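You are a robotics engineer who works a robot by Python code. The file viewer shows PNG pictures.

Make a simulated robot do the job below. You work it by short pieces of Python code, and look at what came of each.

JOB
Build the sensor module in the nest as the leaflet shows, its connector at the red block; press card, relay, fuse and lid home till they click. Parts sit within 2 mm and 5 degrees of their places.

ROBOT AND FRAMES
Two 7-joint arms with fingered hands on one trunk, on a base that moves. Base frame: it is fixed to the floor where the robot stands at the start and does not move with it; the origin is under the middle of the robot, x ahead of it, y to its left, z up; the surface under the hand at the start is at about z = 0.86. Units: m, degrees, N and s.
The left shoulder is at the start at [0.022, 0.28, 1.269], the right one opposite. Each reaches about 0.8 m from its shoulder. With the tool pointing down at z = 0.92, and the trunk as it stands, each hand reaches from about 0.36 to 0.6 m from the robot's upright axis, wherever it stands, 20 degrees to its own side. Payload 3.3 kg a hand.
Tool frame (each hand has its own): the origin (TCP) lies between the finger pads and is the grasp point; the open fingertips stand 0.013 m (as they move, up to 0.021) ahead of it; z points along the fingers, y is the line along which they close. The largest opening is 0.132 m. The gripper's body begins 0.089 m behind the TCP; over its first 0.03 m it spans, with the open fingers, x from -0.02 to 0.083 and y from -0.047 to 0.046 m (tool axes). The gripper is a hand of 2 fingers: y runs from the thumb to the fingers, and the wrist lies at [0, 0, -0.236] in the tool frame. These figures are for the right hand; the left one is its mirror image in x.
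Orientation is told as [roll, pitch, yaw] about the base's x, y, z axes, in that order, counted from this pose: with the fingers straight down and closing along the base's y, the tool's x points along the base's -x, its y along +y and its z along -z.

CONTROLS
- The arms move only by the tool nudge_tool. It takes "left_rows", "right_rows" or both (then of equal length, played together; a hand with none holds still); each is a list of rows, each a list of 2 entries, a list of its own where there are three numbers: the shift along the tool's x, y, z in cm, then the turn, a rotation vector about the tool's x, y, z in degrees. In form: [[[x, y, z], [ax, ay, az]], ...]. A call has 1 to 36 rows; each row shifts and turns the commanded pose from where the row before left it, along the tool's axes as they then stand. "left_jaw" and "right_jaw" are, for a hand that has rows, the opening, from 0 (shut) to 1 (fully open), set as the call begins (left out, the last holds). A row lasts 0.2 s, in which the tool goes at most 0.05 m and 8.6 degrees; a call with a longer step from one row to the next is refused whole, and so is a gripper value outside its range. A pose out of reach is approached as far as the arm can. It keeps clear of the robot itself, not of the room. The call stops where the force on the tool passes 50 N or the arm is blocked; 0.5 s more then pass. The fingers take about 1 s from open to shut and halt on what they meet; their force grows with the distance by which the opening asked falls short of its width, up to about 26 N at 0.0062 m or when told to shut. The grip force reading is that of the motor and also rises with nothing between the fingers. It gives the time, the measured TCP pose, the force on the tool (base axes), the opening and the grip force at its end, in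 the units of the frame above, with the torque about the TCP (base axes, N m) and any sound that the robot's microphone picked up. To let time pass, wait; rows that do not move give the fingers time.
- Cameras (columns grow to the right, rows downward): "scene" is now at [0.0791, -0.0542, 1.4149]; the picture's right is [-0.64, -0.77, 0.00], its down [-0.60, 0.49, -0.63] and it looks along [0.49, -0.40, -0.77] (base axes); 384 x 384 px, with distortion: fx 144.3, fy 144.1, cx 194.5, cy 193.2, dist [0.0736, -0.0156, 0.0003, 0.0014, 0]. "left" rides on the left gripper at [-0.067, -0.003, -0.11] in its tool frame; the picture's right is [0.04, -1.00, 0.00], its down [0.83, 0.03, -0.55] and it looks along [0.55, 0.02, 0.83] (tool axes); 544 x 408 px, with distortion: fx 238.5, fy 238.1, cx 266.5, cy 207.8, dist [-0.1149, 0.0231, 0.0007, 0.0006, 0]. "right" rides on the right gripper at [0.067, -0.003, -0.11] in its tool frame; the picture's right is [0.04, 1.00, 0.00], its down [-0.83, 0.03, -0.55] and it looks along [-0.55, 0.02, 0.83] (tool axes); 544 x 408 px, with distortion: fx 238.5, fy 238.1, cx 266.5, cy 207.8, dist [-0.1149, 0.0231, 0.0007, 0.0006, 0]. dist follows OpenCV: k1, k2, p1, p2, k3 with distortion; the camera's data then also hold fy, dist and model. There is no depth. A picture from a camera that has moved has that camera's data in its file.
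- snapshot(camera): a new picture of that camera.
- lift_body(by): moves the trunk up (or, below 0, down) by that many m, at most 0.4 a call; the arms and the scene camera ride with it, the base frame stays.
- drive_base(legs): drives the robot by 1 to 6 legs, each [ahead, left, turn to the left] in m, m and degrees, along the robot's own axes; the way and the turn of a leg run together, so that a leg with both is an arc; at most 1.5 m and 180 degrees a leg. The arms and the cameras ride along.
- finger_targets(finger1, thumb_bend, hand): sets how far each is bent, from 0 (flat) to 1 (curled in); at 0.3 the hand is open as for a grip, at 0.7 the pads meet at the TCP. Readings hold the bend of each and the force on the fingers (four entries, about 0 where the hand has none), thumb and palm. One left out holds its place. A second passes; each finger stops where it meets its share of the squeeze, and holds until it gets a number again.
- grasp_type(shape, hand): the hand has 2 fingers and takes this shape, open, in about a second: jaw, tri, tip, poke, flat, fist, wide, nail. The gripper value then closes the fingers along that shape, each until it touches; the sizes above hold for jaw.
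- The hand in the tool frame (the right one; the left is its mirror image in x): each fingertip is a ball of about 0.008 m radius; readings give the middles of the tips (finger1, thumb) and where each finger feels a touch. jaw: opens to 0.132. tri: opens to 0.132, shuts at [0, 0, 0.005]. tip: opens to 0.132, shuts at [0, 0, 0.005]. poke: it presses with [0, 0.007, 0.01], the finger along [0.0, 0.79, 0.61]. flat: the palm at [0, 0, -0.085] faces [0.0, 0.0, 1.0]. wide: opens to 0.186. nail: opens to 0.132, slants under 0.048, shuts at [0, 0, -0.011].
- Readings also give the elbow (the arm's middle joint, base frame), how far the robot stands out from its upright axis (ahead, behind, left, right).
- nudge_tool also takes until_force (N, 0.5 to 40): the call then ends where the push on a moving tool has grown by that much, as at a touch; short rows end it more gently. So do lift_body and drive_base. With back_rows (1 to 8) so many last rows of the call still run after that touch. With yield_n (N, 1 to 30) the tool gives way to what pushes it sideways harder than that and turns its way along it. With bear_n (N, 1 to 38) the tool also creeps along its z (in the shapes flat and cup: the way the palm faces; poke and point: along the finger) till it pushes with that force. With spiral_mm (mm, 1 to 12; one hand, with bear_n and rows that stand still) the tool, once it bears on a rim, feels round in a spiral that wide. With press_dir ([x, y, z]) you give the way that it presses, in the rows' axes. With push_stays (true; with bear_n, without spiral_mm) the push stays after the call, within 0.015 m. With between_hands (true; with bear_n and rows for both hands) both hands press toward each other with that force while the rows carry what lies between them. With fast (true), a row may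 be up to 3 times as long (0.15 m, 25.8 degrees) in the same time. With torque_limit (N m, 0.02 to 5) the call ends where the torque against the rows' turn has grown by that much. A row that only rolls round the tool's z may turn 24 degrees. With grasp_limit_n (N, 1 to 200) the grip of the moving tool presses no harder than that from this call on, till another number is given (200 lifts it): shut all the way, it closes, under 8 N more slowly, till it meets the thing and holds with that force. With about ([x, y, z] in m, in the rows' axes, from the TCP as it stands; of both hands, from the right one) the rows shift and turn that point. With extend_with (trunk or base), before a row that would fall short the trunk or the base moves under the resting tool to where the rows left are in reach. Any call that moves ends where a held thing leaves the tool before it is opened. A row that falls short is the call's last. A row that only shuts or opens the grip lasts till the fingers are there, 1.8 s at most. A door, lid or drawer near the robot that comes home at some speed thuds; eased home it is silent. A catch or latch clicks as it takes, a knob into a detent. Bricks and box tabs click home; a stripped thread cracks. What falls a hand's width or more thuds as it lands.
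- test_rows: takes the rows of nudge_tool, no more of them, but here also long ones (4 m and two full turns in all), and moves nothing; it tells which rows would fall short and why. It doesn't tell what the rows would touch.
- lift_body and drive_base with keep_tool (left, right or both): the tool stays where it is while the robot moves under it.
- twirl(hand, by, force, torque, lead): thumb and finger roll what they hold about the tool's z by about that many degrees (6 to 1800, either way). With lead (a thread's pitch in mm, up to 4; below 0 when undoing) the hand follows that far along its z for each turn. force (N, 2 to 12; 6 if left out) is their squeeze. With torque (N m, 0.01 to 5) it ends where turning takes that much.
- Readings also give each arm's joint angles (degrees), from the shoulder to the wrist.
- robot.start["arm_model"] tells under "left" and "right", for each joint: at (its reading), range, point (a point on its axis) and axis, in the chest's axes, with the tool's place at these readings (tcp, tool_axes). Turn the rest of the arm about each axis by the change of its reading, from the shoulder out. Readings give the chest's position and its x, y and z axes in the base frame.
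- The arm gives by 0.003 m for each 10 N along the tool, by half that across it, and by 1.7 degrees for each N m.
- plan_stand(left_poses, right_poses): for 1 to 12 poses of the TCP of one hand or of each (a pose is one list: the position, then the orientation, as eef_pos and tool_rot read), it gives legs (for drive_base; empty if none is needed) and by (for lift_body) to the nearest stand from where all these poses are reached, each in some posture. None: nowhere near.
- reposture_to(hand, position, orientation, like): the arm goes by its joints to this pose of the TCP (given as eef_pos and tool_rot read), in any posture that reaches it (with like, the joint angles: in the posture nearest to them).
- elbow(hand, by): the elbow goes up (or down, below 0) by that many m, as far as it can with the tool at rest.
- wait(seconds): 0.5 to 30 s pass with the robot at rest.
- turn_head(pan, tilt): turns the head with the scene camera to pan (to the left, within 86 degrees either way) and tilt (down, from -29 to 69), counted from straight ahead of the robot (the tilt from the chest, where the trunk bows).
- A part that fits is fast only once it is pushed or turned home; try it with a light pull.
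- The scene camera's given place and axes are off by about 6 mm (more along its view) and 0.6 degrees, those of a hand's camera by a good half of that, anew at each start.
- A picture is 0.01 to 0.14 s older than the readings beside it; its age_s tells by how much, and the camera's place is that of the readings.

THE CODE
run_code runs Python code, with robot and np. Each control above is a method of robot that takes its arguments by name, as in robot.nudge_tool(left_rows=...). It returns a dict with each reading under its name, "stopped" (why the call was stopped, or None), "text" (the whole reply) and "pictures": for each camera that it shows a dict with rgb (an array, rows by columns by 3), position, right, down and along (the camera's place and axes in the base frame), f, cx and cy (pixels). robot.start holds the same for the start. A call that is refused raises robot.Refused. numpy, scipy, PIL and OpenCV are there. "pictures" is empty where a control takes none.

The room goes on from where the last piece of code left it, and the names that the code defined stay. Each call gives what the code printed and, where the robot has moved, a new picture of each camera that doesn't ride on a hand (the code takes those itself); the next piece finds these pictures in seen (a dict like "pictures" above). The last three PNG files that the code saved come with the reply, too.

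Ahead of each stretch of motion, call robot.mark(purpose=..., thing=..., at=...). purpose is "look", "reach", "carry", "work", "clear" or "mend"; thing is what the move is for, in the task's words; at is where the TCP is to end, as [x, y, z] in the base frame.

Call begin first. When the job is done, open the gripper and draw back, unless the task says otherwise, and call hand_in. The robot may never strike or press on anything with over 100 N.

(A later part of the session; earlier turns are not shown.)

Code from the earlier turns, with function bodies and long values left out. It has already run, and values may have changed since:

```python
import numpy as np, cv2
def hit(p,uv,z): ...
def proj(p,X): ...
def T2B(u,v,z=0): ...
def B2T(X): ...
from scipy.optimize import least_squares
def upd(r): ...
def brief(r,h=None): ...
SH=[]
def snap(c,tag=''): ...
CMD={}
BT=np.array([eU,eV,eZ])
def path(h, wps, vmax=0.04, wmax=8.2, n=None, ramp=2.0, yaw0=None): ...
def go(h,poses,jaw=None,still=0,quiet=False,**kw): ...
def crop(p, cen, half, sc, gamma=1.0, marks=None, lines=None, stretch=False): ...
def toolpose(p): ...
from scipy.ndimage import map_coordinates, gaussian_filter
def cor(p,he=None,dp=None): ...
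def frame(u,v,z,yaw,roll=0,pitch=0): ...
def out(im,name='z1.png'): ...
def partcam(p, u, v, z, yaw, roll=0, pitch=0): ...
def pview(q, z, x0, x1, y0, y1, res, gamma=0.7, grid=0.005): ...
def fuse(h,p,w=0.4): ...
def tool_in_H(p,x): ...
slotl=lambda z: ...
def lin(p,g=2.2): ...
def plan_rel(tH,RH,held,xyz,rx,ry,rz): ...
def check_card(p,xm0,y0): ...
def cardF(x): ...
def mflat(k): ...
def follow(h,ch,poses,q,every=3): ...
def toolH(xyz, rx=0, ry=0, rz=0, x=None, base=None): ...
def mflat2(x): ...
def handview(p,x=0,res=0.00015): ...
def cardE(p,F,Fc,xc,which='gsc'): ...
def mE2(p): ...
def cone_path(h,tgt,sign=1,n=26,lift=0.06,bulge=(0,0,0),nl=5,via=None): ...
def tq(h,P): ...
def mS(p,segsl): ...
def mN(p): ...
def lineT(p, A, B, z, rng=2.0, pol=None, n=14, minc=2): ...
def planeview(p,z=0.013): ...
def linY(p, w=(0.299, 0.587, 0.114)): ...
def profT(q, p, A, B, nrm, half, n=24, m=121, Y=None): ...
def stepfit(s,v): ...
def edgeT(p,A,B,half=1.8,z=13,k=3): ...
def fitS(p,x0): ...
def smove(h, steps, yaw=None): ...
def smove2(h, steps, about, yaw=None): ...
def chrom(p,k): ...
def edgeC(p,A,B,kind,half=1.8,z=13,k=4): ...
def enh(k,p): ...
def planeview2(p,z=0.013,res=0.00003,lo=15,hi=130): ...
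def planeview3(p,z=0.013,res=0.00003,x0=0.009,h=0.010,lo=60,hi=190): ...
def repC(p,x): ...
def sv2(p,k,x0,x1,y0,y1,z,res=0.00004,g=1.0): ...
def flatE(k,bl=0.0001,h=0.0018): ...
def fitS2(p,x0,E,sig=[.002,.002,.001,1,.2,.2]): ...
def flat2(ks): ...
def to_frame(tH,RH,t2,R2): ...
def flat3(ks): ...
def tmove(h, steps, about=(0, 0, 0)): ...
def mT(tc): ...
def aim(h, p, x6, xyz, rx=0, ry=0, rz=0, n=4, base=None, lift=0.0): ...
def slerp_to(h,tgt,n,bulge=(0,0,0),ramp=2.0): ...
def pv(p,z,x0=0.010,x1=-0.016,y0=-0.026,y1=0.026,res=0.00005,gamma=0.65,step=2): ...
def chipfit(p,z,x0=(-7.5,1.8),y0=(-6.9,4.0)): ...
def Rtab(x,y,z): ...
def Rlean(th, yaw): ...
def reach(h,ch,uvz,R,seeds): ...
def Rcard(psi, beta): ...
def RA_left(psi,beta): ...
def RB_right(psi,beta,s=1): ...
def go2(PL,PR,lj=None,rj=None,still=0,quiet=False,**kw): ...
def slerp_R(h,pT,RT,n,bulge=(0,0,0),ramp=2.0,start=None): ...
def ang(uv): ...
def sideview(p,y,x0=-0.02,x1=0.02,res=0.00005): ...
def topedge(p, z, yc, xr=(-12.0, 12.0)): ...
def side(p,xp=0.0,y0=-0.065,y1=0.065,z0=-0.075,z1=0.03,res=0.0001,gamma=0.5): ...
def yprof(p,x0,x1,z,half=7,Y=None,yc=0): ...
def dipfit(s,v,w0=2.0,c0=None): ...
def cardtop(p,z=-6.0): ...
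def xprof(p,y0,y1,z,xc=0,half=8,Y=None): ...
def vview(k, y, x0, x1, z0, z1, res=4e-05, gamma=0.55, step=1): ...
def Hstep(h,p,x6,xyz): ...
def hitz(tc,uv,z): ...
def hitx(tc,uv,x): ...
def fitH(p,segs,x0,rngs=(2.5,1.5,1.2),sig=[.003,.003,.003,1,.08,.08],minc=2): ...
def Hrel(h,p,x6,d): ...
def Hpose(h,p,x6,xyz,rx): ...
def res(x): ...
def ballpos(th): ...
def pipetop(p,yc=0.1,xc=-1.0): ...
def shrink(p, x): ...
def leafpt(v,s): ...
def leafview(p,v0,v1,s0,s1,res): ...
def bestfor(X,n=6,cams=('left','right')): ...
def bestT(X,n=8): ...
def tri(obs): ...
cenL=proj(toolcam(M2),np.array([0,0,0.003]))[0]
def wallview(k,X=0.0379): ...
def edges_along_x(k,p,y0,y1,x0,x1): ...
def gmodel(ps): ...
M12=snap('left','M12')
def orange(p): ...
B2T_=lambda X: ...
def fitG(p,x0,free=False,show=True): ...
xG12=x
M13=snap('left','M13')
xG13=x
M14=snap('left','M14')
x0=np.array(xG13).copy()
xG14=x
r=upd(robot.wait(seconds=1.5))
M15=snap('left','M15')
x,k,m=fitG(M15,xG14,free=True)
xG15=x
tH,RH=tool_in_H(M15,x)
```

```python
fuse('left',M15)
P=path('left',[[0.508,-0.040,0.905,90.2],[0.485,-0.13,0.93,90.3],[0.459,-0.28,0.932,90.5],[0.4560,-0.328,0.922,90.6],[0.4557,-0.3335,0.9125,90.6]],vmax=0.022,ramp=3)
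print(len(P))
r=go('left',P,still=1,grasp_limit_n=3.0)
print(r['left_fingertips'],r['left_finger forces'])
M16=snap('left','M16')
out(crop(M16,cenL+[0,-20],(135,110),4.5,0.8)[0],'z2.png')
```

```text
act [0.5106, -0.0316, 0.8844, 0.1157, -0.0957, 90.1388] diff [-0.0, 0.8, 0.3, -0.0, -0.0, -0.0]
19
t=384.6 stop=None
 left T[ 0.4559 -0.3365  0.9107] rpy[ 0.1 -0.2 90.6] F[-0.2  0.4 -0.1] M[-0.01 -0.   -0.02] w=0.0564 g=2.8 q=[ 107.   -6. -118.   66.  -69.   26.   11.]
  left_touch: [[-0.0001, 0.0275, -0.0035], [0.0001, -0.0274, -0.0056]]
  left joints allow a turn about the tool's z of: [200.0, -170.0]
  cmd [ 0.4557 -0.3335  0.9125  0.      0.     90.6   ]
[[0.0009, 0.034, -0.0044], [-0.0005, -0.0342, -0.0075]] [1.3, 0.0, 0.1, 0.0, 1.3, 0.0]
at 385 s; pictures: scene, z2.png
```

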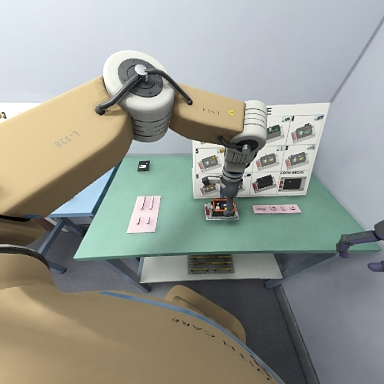

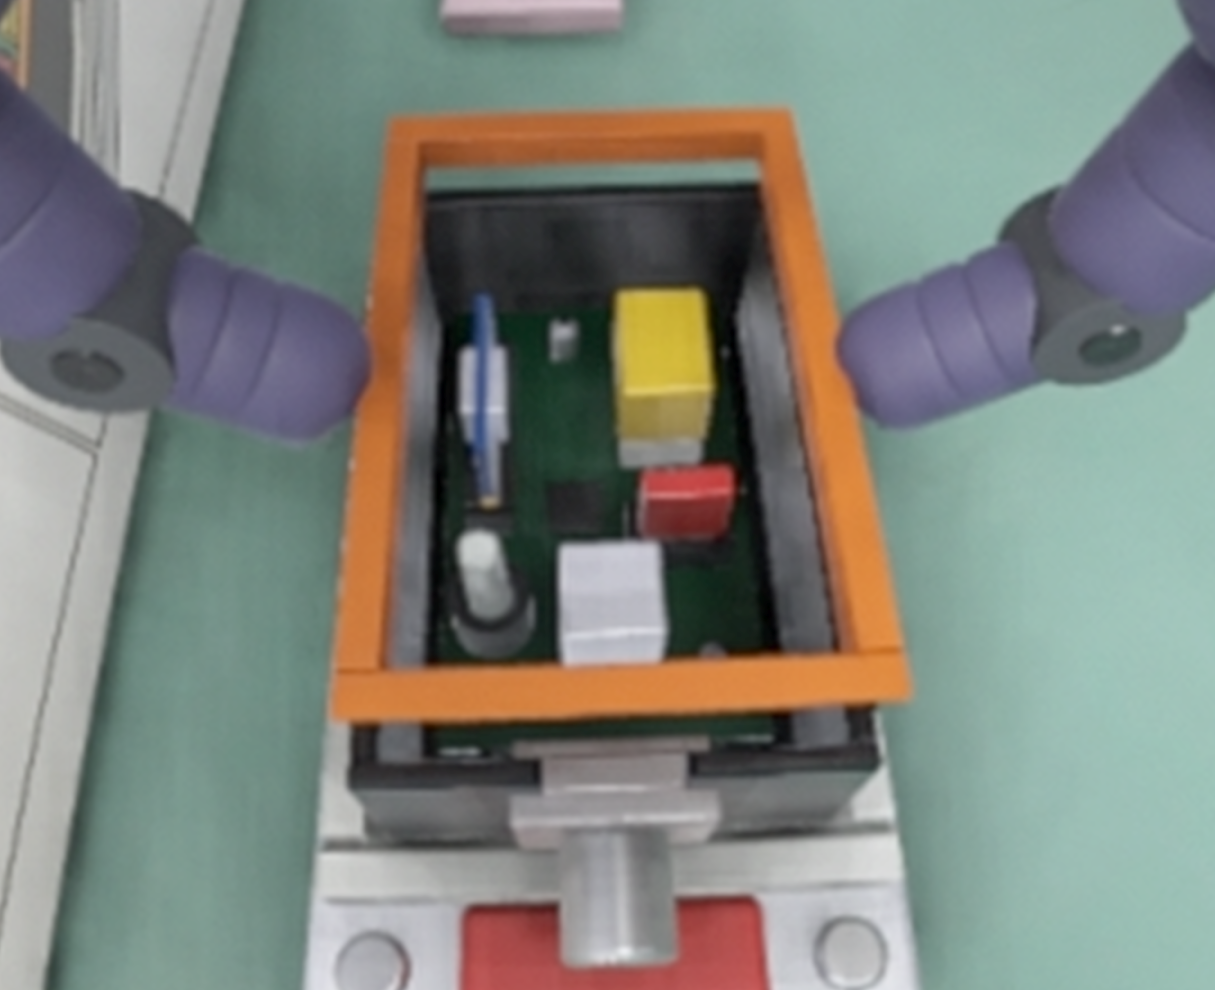

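```python
def fitG(p,x0,free=False,A=41.25,B=27.5):
    q,o=orange(p)
    im=p['rgb'].astype(np.float32);msk=((o>0.25)&(im[...,1]>1.25*im[...,2])&(im[...,1]<0.72*im[...,0])).astype(np.uint8)
    ys,xs=np.nonzero(msk);X=B2T_(hit(cor(p),np.c_[xs,ys].astype(float),x0[2]))
    X=X[(abs(X[:,0]-x0[0])<0.034)&(abs(X[:,1]-x0[1])<0.048)]
    x0=np.array(x0[:4],float);x0[:2]=(np.percentile(X[:,:2],0.5,axis=0)+np.percentile(X[:,:2],99.5,axis=0))/2
    segs=[([A,B,0],[A,-B,0]),([-A,B,0],[-A,-B,0])]
    for s in (1,-1): segs+=[([A,s*B,0],[8,s*B,0]),([-A,s*B,0],[-20,s*B,0])]
    x,k,m=fitH(q,segs,x0,rngs=(3.5,2,1.2),sig=[.003,.003,.003,1.5]+([2,2] if free else [.003,.003]),minc=8)
    return x,partcam(p,*x),m
t,R=toolpose(M16);tt=B2T(t)
xg,kg,mg=fitG(M16,[tt[0],tt[1],tt[2]+0.005,90.6],free=True);xG16=xg
tH,RH=tool_in_H(M16,xg);print('gasket in tool',(-RH.T@tH*1000).round(2))
al,bl=41.0,27.25
segsL=[([al,bl,0],[al,12,0]),([al,-bl,0],[al,-12,0]),([al,bl,0],[35.5,bl,0]),([al,-bl,0],[35.5,-bl,0]),([-al,20,0],[-al,-20,0])]
im,f=crop(M16,cenL+[0,-20],(135,110),4.5,0.8)
q=cor(M16);pts=[((350,784),[al,-bl,0]),((877,763),[al,bl,0])]
def res(x):
    F=frame(*x,0,0);return np.r_[np.concatenate([proj(q,F(np.array(X)/1000))[0]-np.array(f(*uv)) for uv,X in pts])]
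so=least_squares(res,[0.4557,-0.3335,0.9053,90.6],x_scale=[.001,.001,.001,1]);print(so.x)
x,k,m=fitH(M16,segsL,so.x,rngs=(2.5,1.5,1.0),sig=[.003,.003,.003,1,.003,.003]);xM16=x
print('offset (u,v,z mm; yaw)',((np.array(x[:3])-xg[:3])*1000).round(2),x[3]-xg[3])
L=[proj(cor(M16),np.linspace(e[1],e[2],8)) for e in m(x)+mg(xg)]
out(crop(M16,cenL+[0,-20],(85,100),6,0.7,lines=L)[0],'z2.png')
```

```text
fit u=0.4563(0.0001) v=-0.3354(0.0001) z=0.9162(0.0001) yaw=90.6209(0.1267) roll=-0.1845(0.3134) pitch=-0.8274(0.1212) medres 0.14 n=120
gasket in tool [ 0.04 -0.46 -6.27]
[ 0.45683776 -0.33319476  0.90334165 90.59849538]
fit u=0.4569(0.0002) v=-0.3322(0.0001) z=0.9048(0.0002) yaw=90.5268(0.1797) roll=-0.0000(0.0060) pitch=0.0001(0.0060) medres 0.08 n=47
offset (u,v,z mm; yaw) [  0.6    3.11 -11.41] -0.09411917061810016
at 385 s; pictures: z2.png
```

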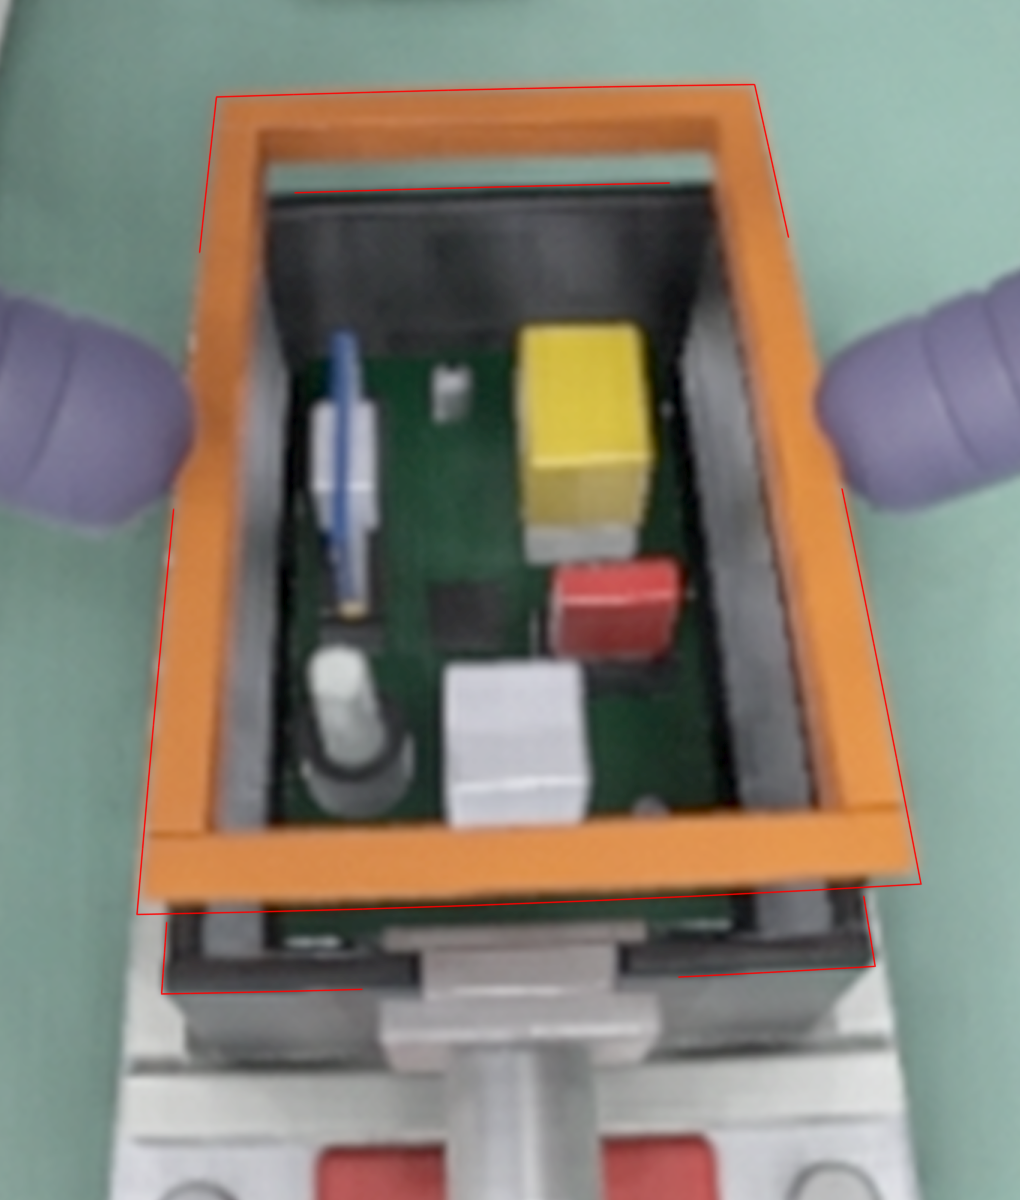

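```python
def refG(p,x0,A=41.25,B=27.5,rngs=(2.5,1.5,1.0)):
    segs=[([A,B,0],[A,-B,0]),([-A,B,0],[-A,-B,0])]
    for s in (1,-1): segs+=[([A,s*B,0],[8,s*B,0]),([-A,s*B,0],[-20,s*B,0])]
    return fitH(p,segs,x0,rngs=rngs,sig=[.003,.003,.003,1.5,1,1],minc=3)
x0=np.array(xg).copy();x0[2]-=0.0015;x0[1]-=0.001
xg,kg,mg=refG(M16,x0);xG16=xg
tH,RH=tool_in_H(M16,xg);print('gasket in tool',(-RH.T@tH*1000).round(2))
print('offset (u,v,z mm; yaw)',((np.array(xM16[:3])-xg[:3])*1000).round(2),xM16[3]-xg[3])
L=[proj(cor(M16),np.linspace(e[1],e[2],8)) for e in m(xM16)+mg(xg)]
out(crop(M16,cenL+[0,-20],(85,100),6,0.7,lines=L)[0],'z2.png')
x15,_,_=refG(M15,np.r_[xG15[:2],xG15[2]-0.0012,xG15[3]]);tH,RH=tool_in_H(M15,x15);print('gasket in tool',(-RH.T@tH*1000).round(2))
```

```text
fit u=0.4563(0.0001) v=-0.3360(0.0001) z=0.9161(0.0001) yaw=90.4798(0.0842) roll=-0.0092(0.2804) pitch=-1.3833(0.1101) medres 0.10 n=129
gasket in tool [ 0.69 -0.49 -6.15]
offset (u,v,z mm; yaw) [  0.56   3.76 -11.29] 0.04701161669969167
fit u=0.5115(0.0000) v=-0.0306(0.0001) z=0.8897(0.0001) yaw=90.0794(0.0814) roll=-0.3457(0.2778) pitch=-0.8045(0.1137) medres 0.08 n=129
gasket in tool [ 0.9  -0.69 -5.36]
at 385 s; pictures: z2.png
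```

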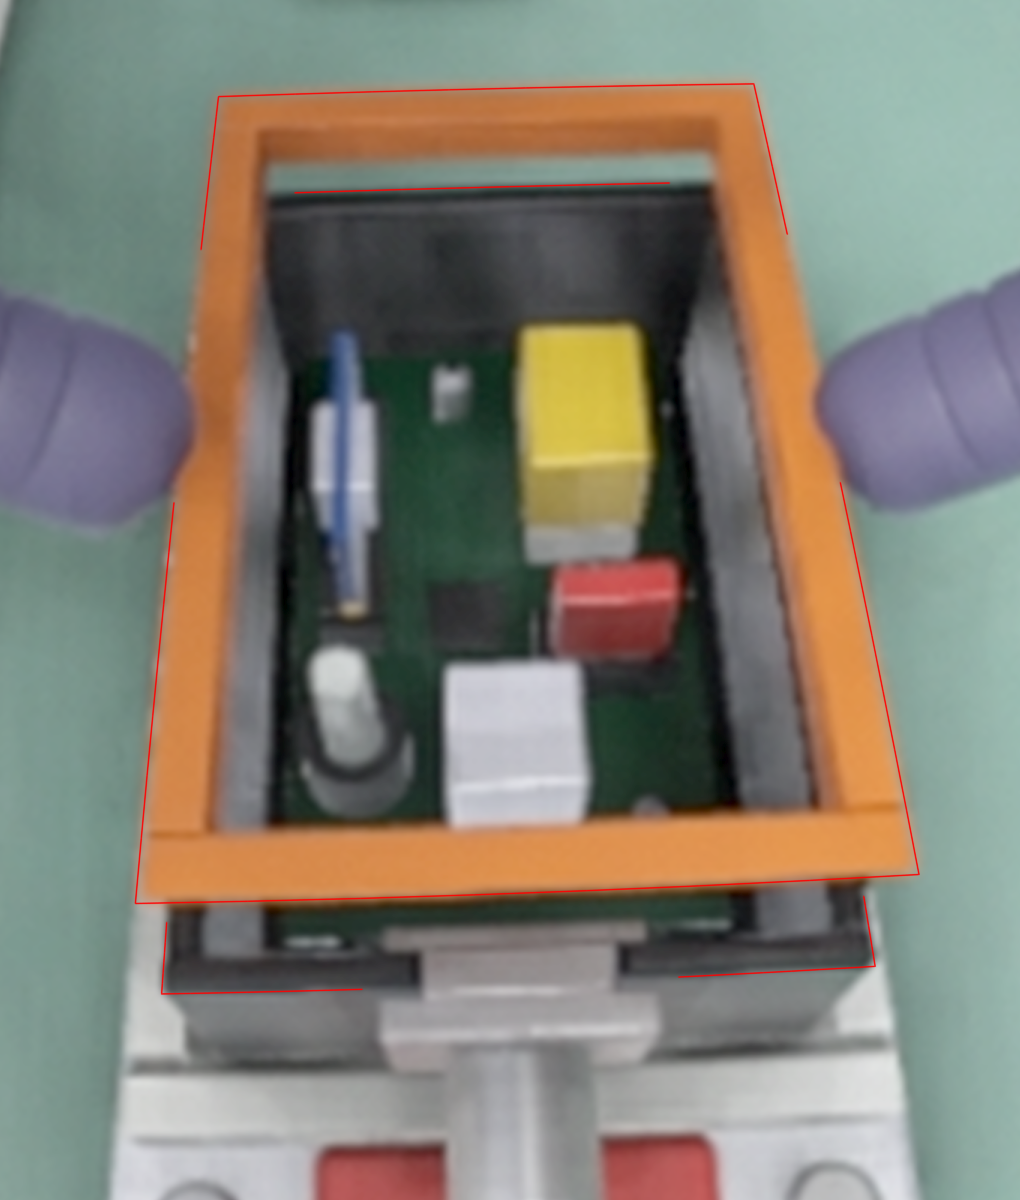

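```python
fuse('left',M16,w=0.0)
def Trel(h,d):
    p0,Rr=CMD[h];return (p0+BT.T@(np.array(d)/1000),Rr)
r=go('left',[Trel('left',d) for d in ([0.2,1.2,-0.5],[0.5,2.9,-2.3],[0.55,3.5,-4.3],[0.55,3.5,-5.0])],still=1)
print(r['left_fingertips'],r['left_finger forces'])
M17=snap('left','M17')
dT=B2T(toolpose(M17)[0])-B2T(toolpose(M16)[0])
xg,kg,mg=refG(M17,np.r_[xG16[:3]+dT,xG16[3]]);xG17=xg
tH,RH=tool_in_H(M17,xg);print('gasket in tool',(-RH.T@tH*1000).round(2))
out(crop(M17,cenL+[0,-20],(85,100),6,0.7)[0],'z2.png')
```

```text
act [0.4559, -0.3359, 0.9103, 0.024, -0.1836, 90.5754] diff [0.2, -2.4, -2.2, 0.0, -0.2, -0.0]
t=386.3 stop=None
 left T[ 0.4572 -0.3295  0.9057] rpy[ 0.  -0.1 90.6] F[ 0.2  0.4 -0.4] M[0.   0.   0.02] w=0.0564 g=3.3 q=[ 107.   -5. -118.   68.  -68.   24.   12.]
  left_touch: [[0.0004, 0.0272, -0.004], [0.0001, -0.0265, -0.0062]]
  left joints allow a turn about the tool's z of: [200.0, -170.0]
  cmd [ 0.4564 -0.3324  0.9053  0.024  -0.1836 90.5754]
[[0.0009, 0.034, -0.0044], [-0.0005, -0.0342, -0.0075]] [1.3, 0.0, 0.1, 0.1, 1.3, 0.0]
fit u=0.4565(0.0001) v=-0.3311(0.0001) z=0.9129(0.0001) yaw=90.4970(0.0933) roll=0.0536(0.2818) pitch=-1.8097(0.1144) medres 0.10 n=129
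gasket in tool [ 0.56 -0.66 -6.6 ]
at 386 s; pictures: scene, z2.png
```

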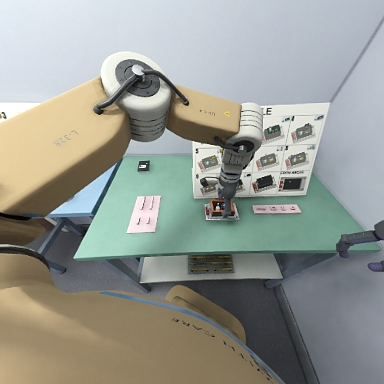

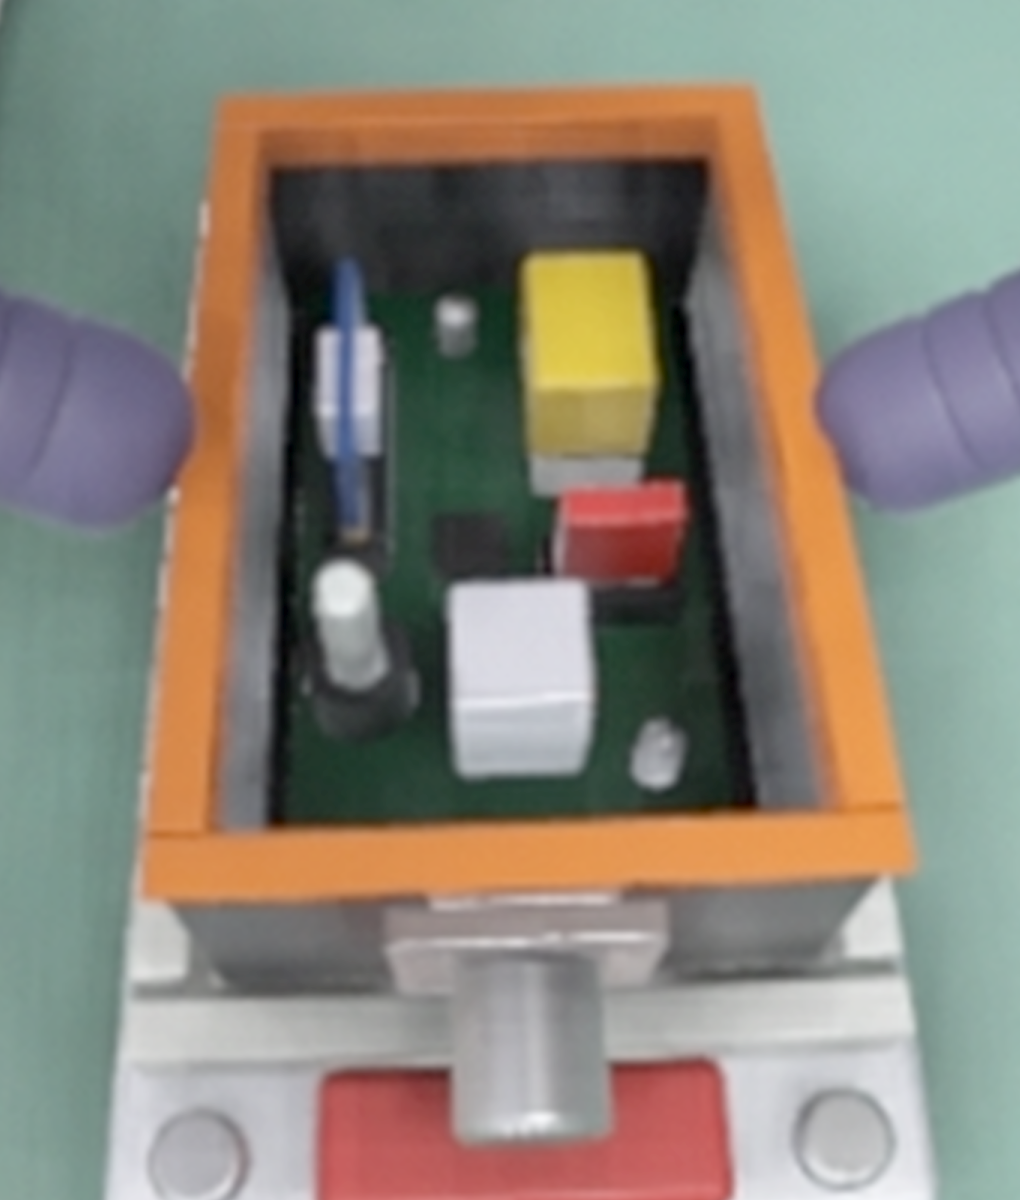

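```python
from scipy.optimize import minimize
def samp(k,p,X):
    if 'g' not in p: p['g']=gaussian_filter(p['rgb'].astype(np.float32),(0.6,0.6,0))
    uv=proj(k,X);return np.stack([map_coordinates(p['g'][...,c],[uv[:,1],uv[:,0]],order=1,mode='nearest') for c in range(3)],-1)
def regH(pref,xref,p,x0,patches,show=True):
    kr=partcam(pref,*xref[:6]);G=[]
    for (xa,xb,ya,yb,z) in patches:
        xs,ys=np.meshgrid(np.arange(xa,xb,0.4),np.arange(ya,yb,0.4));X=np.c_[xs.ravel(),ys.ravel(),np.full(xs.size,z)]/1000
        v=samp(kr,pref,X);v=v-v.mean(0);G.append((X,v/np.linalg.norm(v)))
    def res(d):
        k=partcam(p,x0[0]+d[0]/1000,x0[1]+d[1]/1000,x0[2]+d[2]/1000,x0[3]+d[3],0,0);o=[]
        for X,v0 in G:
            v=samp(k,p,X);v=v-v.mean(0);o.append((v/np.linalg.norm(v)-v0).ravel())
        return np.concatenate(o)
    best=None
    for s in ([0,0,0,0],[0,1.5,0,0],[0,-1.5,0,0],[1,0,0,0],[-1,0,0,0]):
        so=least_squares(res,s,diff_step=None,x_scale=1,method='trf',jac='3-point',max_nfev=40) if False else least_squares(lambda d:res(d-10),np.array(s,float)+10,diff_step=0.01,max_nfev=40)
        if best is None or so.cost<best.cost: best=so
    d=best.x-10;x=np.array([x0[0]+d[0]/1000,x0[1]+d[1]/1000,x0[2]+d[2]/1000,x0[3]+d[3],0,0])
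    if show: print('reg',x[:4].round(4),'ncc',round(1-best.cost/len(G),3))
    return x
k16=partcam(M16,*xM16)
out(np.hstack([pview(k16,z,-0.032,0.070,-0.036,0.036,0.00017,0.7,0.005) for z in (-0.005,-0.026)]))
patG=[(9,22,-8,9,-5.4),(-27,-7,1,17,-4),(44,58,-12,12,-5),(48,58,-33,-14,-28),(48,58,14,33,-28)]
xM17=regH(M16,xM16,M17,xM16,patG)
print('offset',((xM17[:3]-xG17[:3])*1000).round(2),xM17[3]-xG17[3])
```

```text
reg [ 0.4564 -0.3329  0.906  90.6577] ncc 0.972
offset [-0.16 -1.86 -6.85] 0.16076914715554835
at 386 s; pictures: z1.png
```

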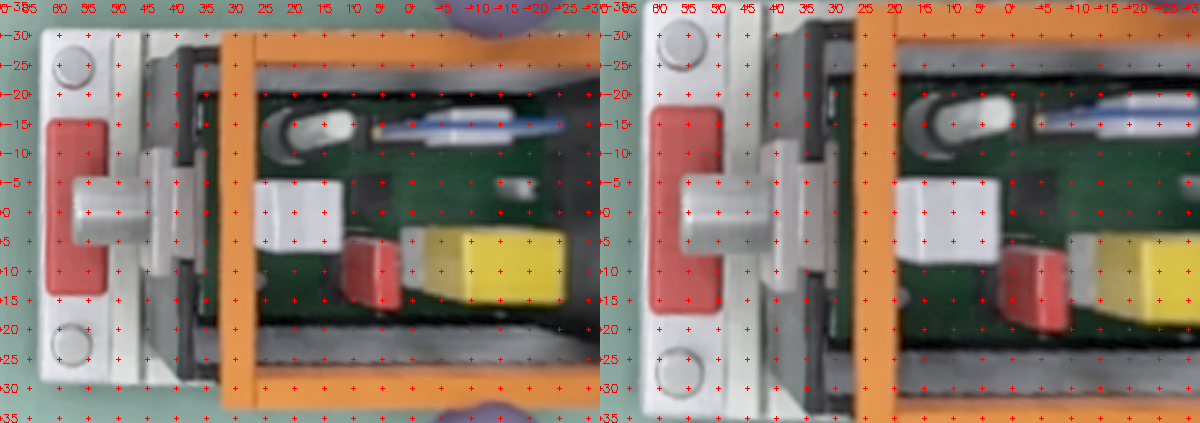

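```python
r=go('left',[Trel('left',d) for d in ([0,-0.4,-0.2],[-0.1,-0.9,-0.6],[-0.1,-1.1,-0.8])],still=1)
def gstate(p,pprev,xgp,xhp):
    dT=B2T(toolpose(p)[0])-B2T(toolpose(pprev)[0])
    xg,kg,mg=refG(p,np.r_[xgp[:3]+dT,xgp[3]])
    xh=regH(M16,xM16,p,xhp,patG)
    print('offset',((xh[:3]-xg[:3])*1000).round(2),round(xh[3]-xg[3],2),'tilt',xg[4:].round(2));return xg,xh
M18=snap('left','M18');xG18,xM18=gstate(M18,M17,xG17,xM17)
```

```text
t=387.2 stop=None
 left T[ 0.4565 -0.3316  0.9056] rpy[ 0.  -0.2 90.7] F[ 0.1 -0.2 -0.3] M[ 0.01 -0.01 -0.01] w=0.0564 g=3.5 q=[ 106.   -5. -118.   68.  -68.   25.   12.]
  left_touch: [[0.0003, 0.0285, -0.0042], [-0.0003, -0.027, -0.0062]]
  left joints allow a turn about the tool's z of: [200.0, -170.0]
  cmd [ 0.4563 -0.3335  0.9045  0.024  -0.1836 90.5754]
fit u=0.4579(0.0001) v=-0.3319(0.0001) z=0.9116(0.0001) yaw=90.4431(0.0967) roll=0.2417(0.2853) pitch=-1.8625(0.1118) medres 0.09 n=128
reg [ 0.4575 -0.3331  0.9059 90.6405] ncc 0.974
offset [-0.41 -1.2  -5.66] 0.2 tilt [ 0.24 -1.86]
at 387 s; pictures: scene
```

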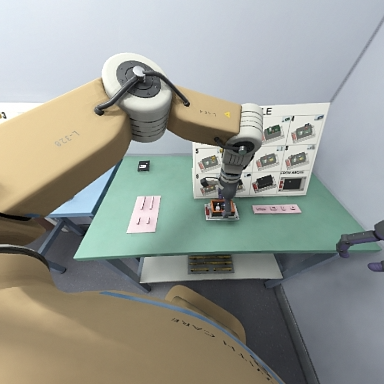

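```python
r=go('left',[Trel('left',d) for d in ([-0.2,-0.6,-0.1],[-0.4,-1.1,-0.5],[-0.4,-1.1,-1.2])],still=1)
M19=snap('left','M19');xG19,xM19=gstate(M19,M18,xG18,xM18)
out(crop(M19,cenL+[0,-20],(85,100),6,0.7)[0],'z2.png')
```

```text
t=388.1 stop=None
 left T[ 0.4565 -0.3324  0.904 ] rpy[ 0.  -0.2 90.7] F[-0.4  0.6 -0.8] M[-0.02 -0.01 -0.01] w=0.0564 g=2.8 q=[ 106.   -5. -118.   67.  -68.   25.   12.]
  left_touch: [[-0.0002, 0.0287, -0.0043], [0.0002, -0.0273, -0.0058]]
  left joints allow a turn about the tool's z of: [200.0, -170.0]
  cmd [ 0.4559 -0.3346  0.9033  0.024  -0.1836 90.5754]
fit u=0.4566(0.0001) v=-0.3317(0.0001) z=0.9129(0.0001) yaw=90.4145(0.1025) roll=0.1827(0.2852) pitch=-2.0100(0.1136) medres 0.09 n=125
reg [ 0.4563 -0.3324  0.9071 90.6631] ncc 0.98
offset [-0.34 -0.71 -5.83] 0.25 tilt [ 0.18 -2.01]
at 388 s; pictures: scene, z2.png
```

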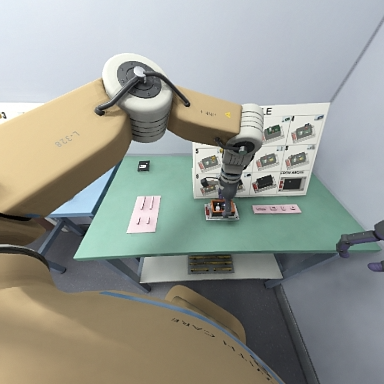

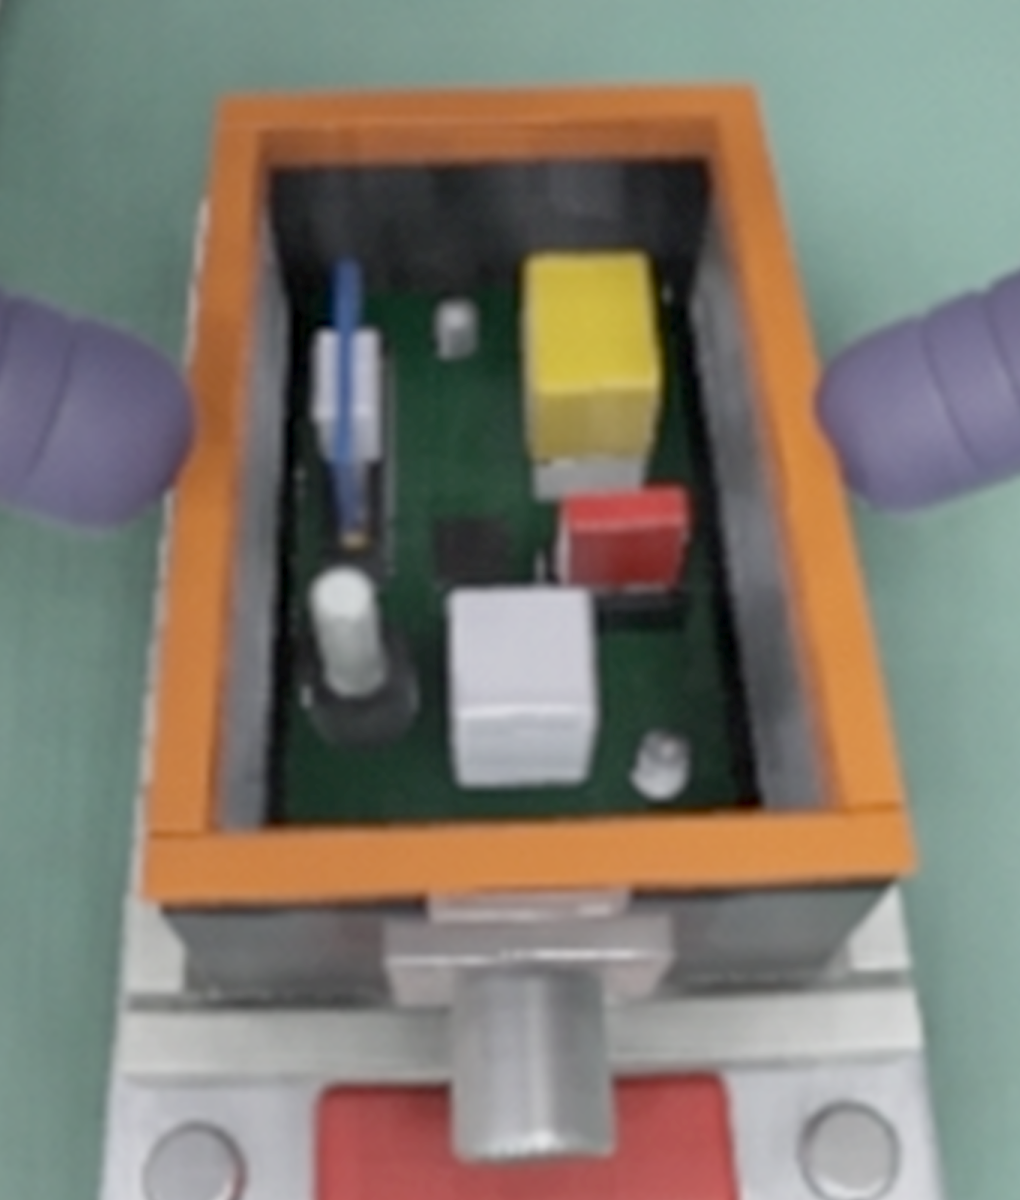

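```python
r=go('left',[Trel('left',d) for d in ([-0.2,-0.4,-0.3],[-0.3,-0.6,-1.2],[-0.3,-0.5,-2.3],[-0.3,-0.4,-3.0])],still=1)
print(r['left_fingertips'],r['left_finger forces'])
M20=snap('left','M20');xG20,xM20=gstate(M20,M19,xG19,xM19)
tH,RH=tool_in_H(M20,xG20);print('gasket in tool',(-RH.T@tH*1000).round(2))
out(crop(M20,cenL+[0,-20],(85,100),6,0.7)[0],'z2.png')
```

```text
t=389.2 stop=None
 left T[ 0.4555 -0.3313  0.9017] rpy[ 0.1 -0.2 90.7] F[ 0.4 -0.1 -0.5] M[-0.03  0.01  0.  ] w=0.0564 g=3.3 q=[ 106.   -5. -118.   67.  -68.   24.   12.]
  left_touch: [[0.0001, 0.0291, -0.0047], [0.0, -0.0273, -0.0055]]
  left joints allow a turn about the tool's z of: [200.0, -170.0]
  cmd [ 0.4556 -0.335   0.9003  0.024  -0.1836 90.5754]
[[0.0009, 0.034, -0.0044], [-0.0005, -0.0342, -0.0075]] [1.2, 0.0, 0.0, 0.0, 1.2, 0.1]
fit u=0.4584(0.0001) v=-0.3317(0.0001) z=0.9097(0.0001) yaw=90.3772(0.1427) roll=0.2450(0.3303) pitch=-2.2789(0.1231) medres 0.20 n=121
reg [ 0.458  -0.3326  0.9058 90.6299] ncc 0.976
offset [-0.38 -0.97 -3.86] 0.25 tilt [ 0.25 -2.28]
gasket in tool [-0.09 -1.18 -8.08]
at 389 s; pictures: scene, z2.png
```

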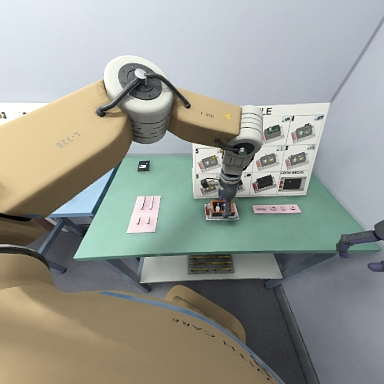

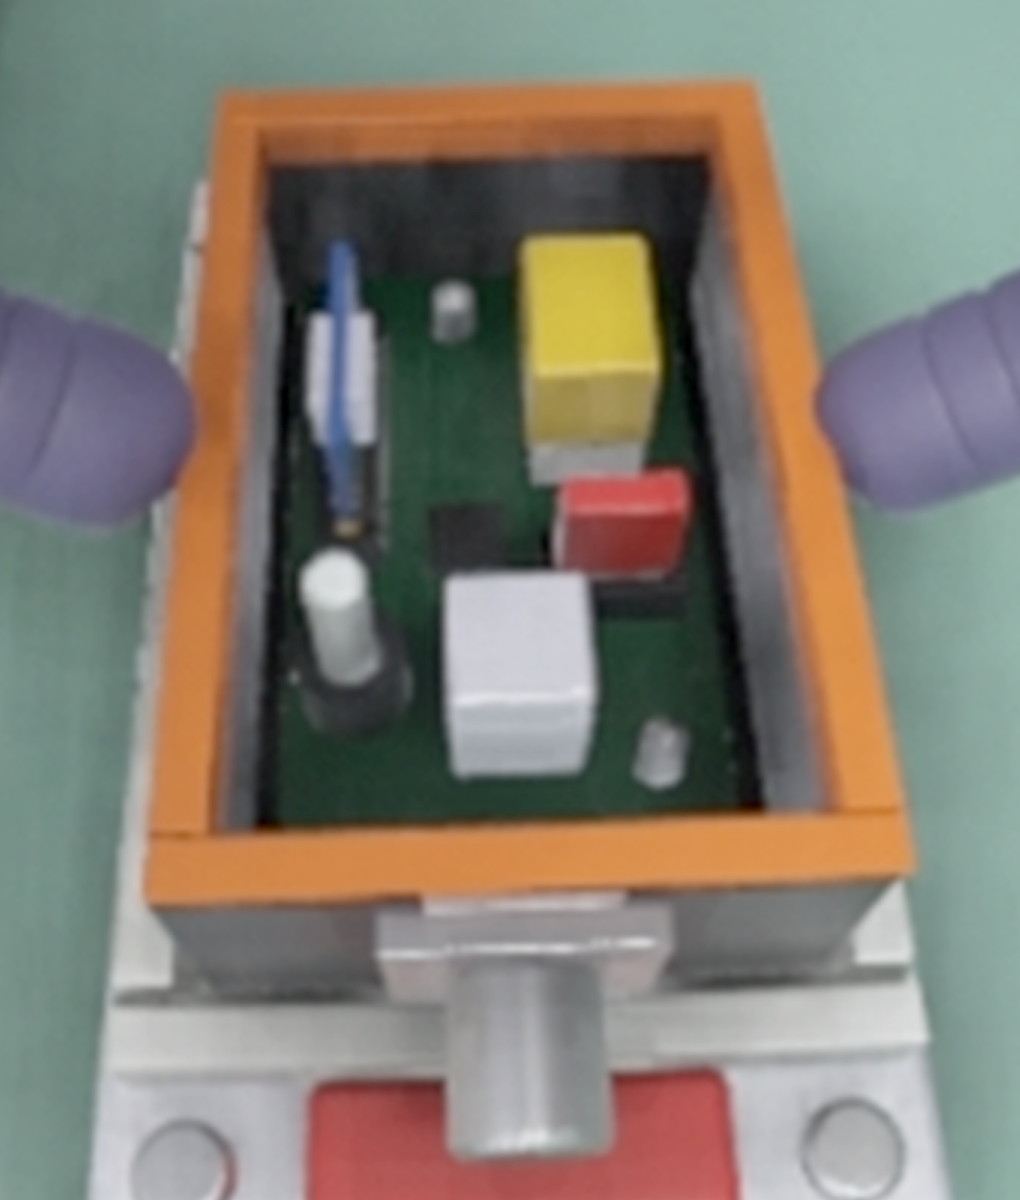

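```python
r=go('left',[Trel('left',d) for d in ([-0.1,-0.5,0],[-0.2,-0.9,-0.3],[-0.2,-0.9,-1.0],[-0.2,-0.6,-1.8])],still=1)
print(r['left_fingertips'],r['left_finger forces'])
M21=snap('left','M21')
xG21,xM21=gstate(M21,M20,np.r_[xG20[:2],xG20[2]-0.001,xG20[3:]],xM20)
tH,RH=tool_in_H(M21,xG21);print('gasket in tool',(-RH.T@tH*1000).round(2))
out(crop(M21,cenL+[0,-20],(85,100),6,0.7)[0],'z2.png')
```

```text
t=390.4 stop=None
 left T[ 0.4558 -0.3332  0.8987] rpy[ 0.  -0.2 90.7] F[-0.1  0.6  0.2] M[-0.02 -0.01 -0.01] w=0.0558 g=2.9 q=[ 106.   -6. -118.   67.  -68.   24.   12.]
  left_touch: [[0.0002, 0.0274, -0.0055], [0.0, -0.0272, -0.0065]]
  left joints allow a turn about the tool's z of: [200.0, -170.0]
  cmd [ 0.4554 -0.3356  0.8985  0.024  -0.1836 90.5754]
[[-0.0004, 0.0347, -0.0056], [-0.0005, -0.0342, -0.0075]] [1.4, 0.0, 0.0, 0.0, 1.5, 0.0]
fit u=0.4573(0.0000) v=-0.3332(0.0001) z=0.9080(0.0001) yaw=90.7433(0.0791) roll=-0.0046(0.2913) pitch=-0.0328(0.1116) medres 0.08 n=127
reg [ 0.4578 -0.3326  0.9066 90.715 ] ncc 0.981
offset [ 0.42  0.57 -1.36] -0.03 tilt [-0.   -0.03]
gasket in tool [ 0.39 -0.49 -6.82]
at 390 s; pictures: scene, z2.png
```

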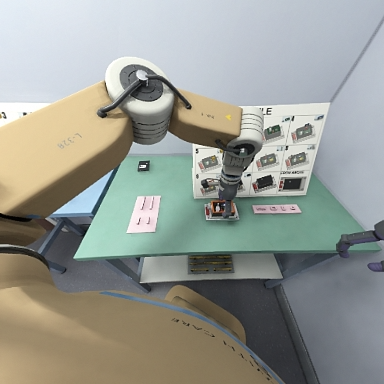

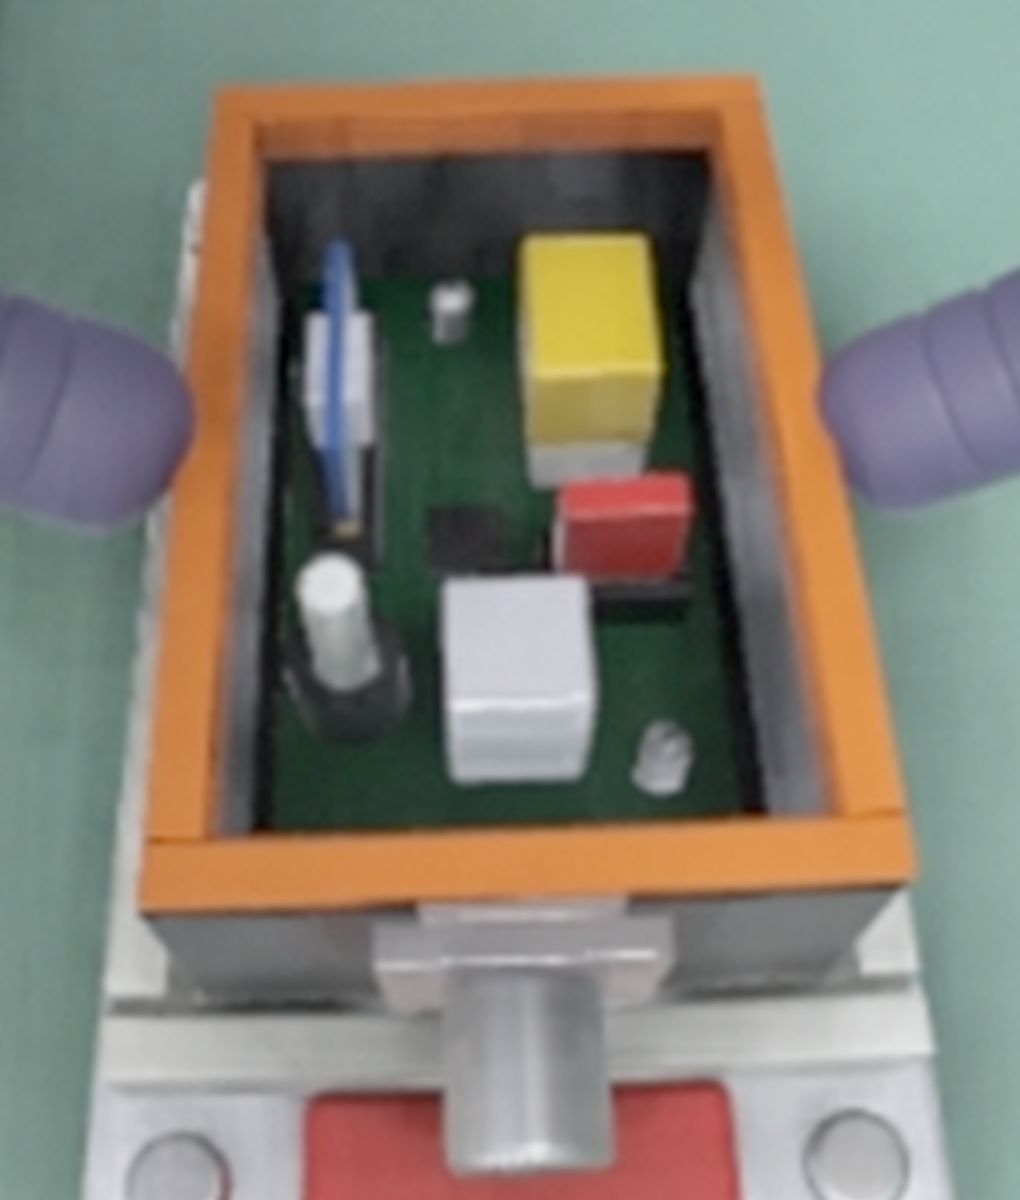

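```python
robot.mark(purpose='clear',thing='gasket',at=list(T2B(0.456,-0.333,0.94)))
fuse('left',M21,w=0.3)
r=go('left',tmove('left',[[0,0,0],[0,0,-0.5],[0,0,-3],[0,0,-10],[0,0,-22],[0,0,-34],[0,0,-40]]),jaw=0.50,grasp_limit_n=200)
print(r['left_fingertips'])
M22=snap('left','M22')
xg,kg,mg=refG(M22,[0.4567,-0.3328,0.9068,90.7],rngs=(3,2,1.2));xG22=xg
xh=regH(M16,xM16,M22,[*xg[:2],xg[2]-0.0015,xg[3]],patG);print('offset',((xh[:3]-xg[:3])*1000).round(2),round(xh[3]-xg[3],2))
out(crop(M22,cenL+[0,-35],(70,80),7,0.7)[0],'z2.png')
X=T2B(0.757,0.03,0.87);B=bestT(X,12)
for b in B: print(b)
ims=[]
for b in B[:6]:
    p=SH[b[1]];hw=int(0.07/b[0]*238);im=cv2.resize(crop(p,b[3],(hw,int(hw*0.7)),4,0.7)[0],(420,294),interpolation=cv2.INTER_CUBIC);cv2.putText(im,b[2],(4,14),0,0.5,(255,0,0),1);ims.append(im)
out(np.vstack([np.hstack(ims[:3]),np.hstack(ims[3:])]))
```

```text
act [0.4561, -0.3338, 0.8995, -0.0214, -0.1122, 90.6789] diff [0.6, 1.8, 1.0, -0.0, 0.1, 0.1]
t=393.0 stop=None
 left T[ 0.4555 -0.3343  0.9394] rpy[ 0.  -0.2 90.7] F[ 0.5 -0.9 -0.3] M[0.03 0.03 0.01] w=0.0662 g=0.1 q=[ 111.   -5. -116.   67.  -71.   28.   11.]
  left joints allow a turn about the tool's z of: [200.0, -170.0]
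  cmd [ 0.456  -0.3339  0.9395 -0.0214 -0.1122 90.6789]
[[0.0002, 0.0414, 0.0019], [0.0001, -0.0413, 0.0005]]
fit u=0.4557(0.0001) v=-0.3344(0.0001) z=0.9069(0.0002) yaw=90.5157(0.1042) roll=-0.1329(0.4649) pitch=-0.0388(0.2142) medres 0.07 n=105
reg [ 0.456  -0.3337  0.9062 90.584 ] ncc 0.987
offset [ 0.31  0.69 -0.69] 0.07
(0.225, 5, 'A3', [522.0, 181.0], [0.63, -0.11, 1.0])
(0.225, 6, 'A4', [517.0, 187.0], [0.63, -0.1, 1.0])
(0.225, 7, 'A4', [517.0, 187.0], [0.63, -0.1, 1.0])
(0.244, 184, 'M3', [441.0, 299.0], [0.6, 0.18, 0.98])
(0.245, 185, 'M4', [441.0, 299.0], [0.6, 0.19, 0.98])
(0.248, 186, 'M5', [435.0, 290.0], [0.6, 0.18, 0.99])
(0.25, 183, 'M2', [437.0, 286.0], [0.6, 0.18, 0.99])
(0.286, 3, 'A2', [444.0, 172.0], [0.6, -0.1, 1.07])
(0.286, 4, '', [444.0, 172.0], [0.6, -0.1, 1.07])
(0.317, 182, 'M1', [470.0, 243.0], [0.51, 0.14, 1.04])
(0.401, 25, 'CL', [178.0, 353.0], [0.4, -0.04, 1.04])
(0.401, 105, 'L1', [178.0, 351.0], [0.4, -0.04, 1.04])
at 393 s; pictures: scene, z2.png, z1.png
```

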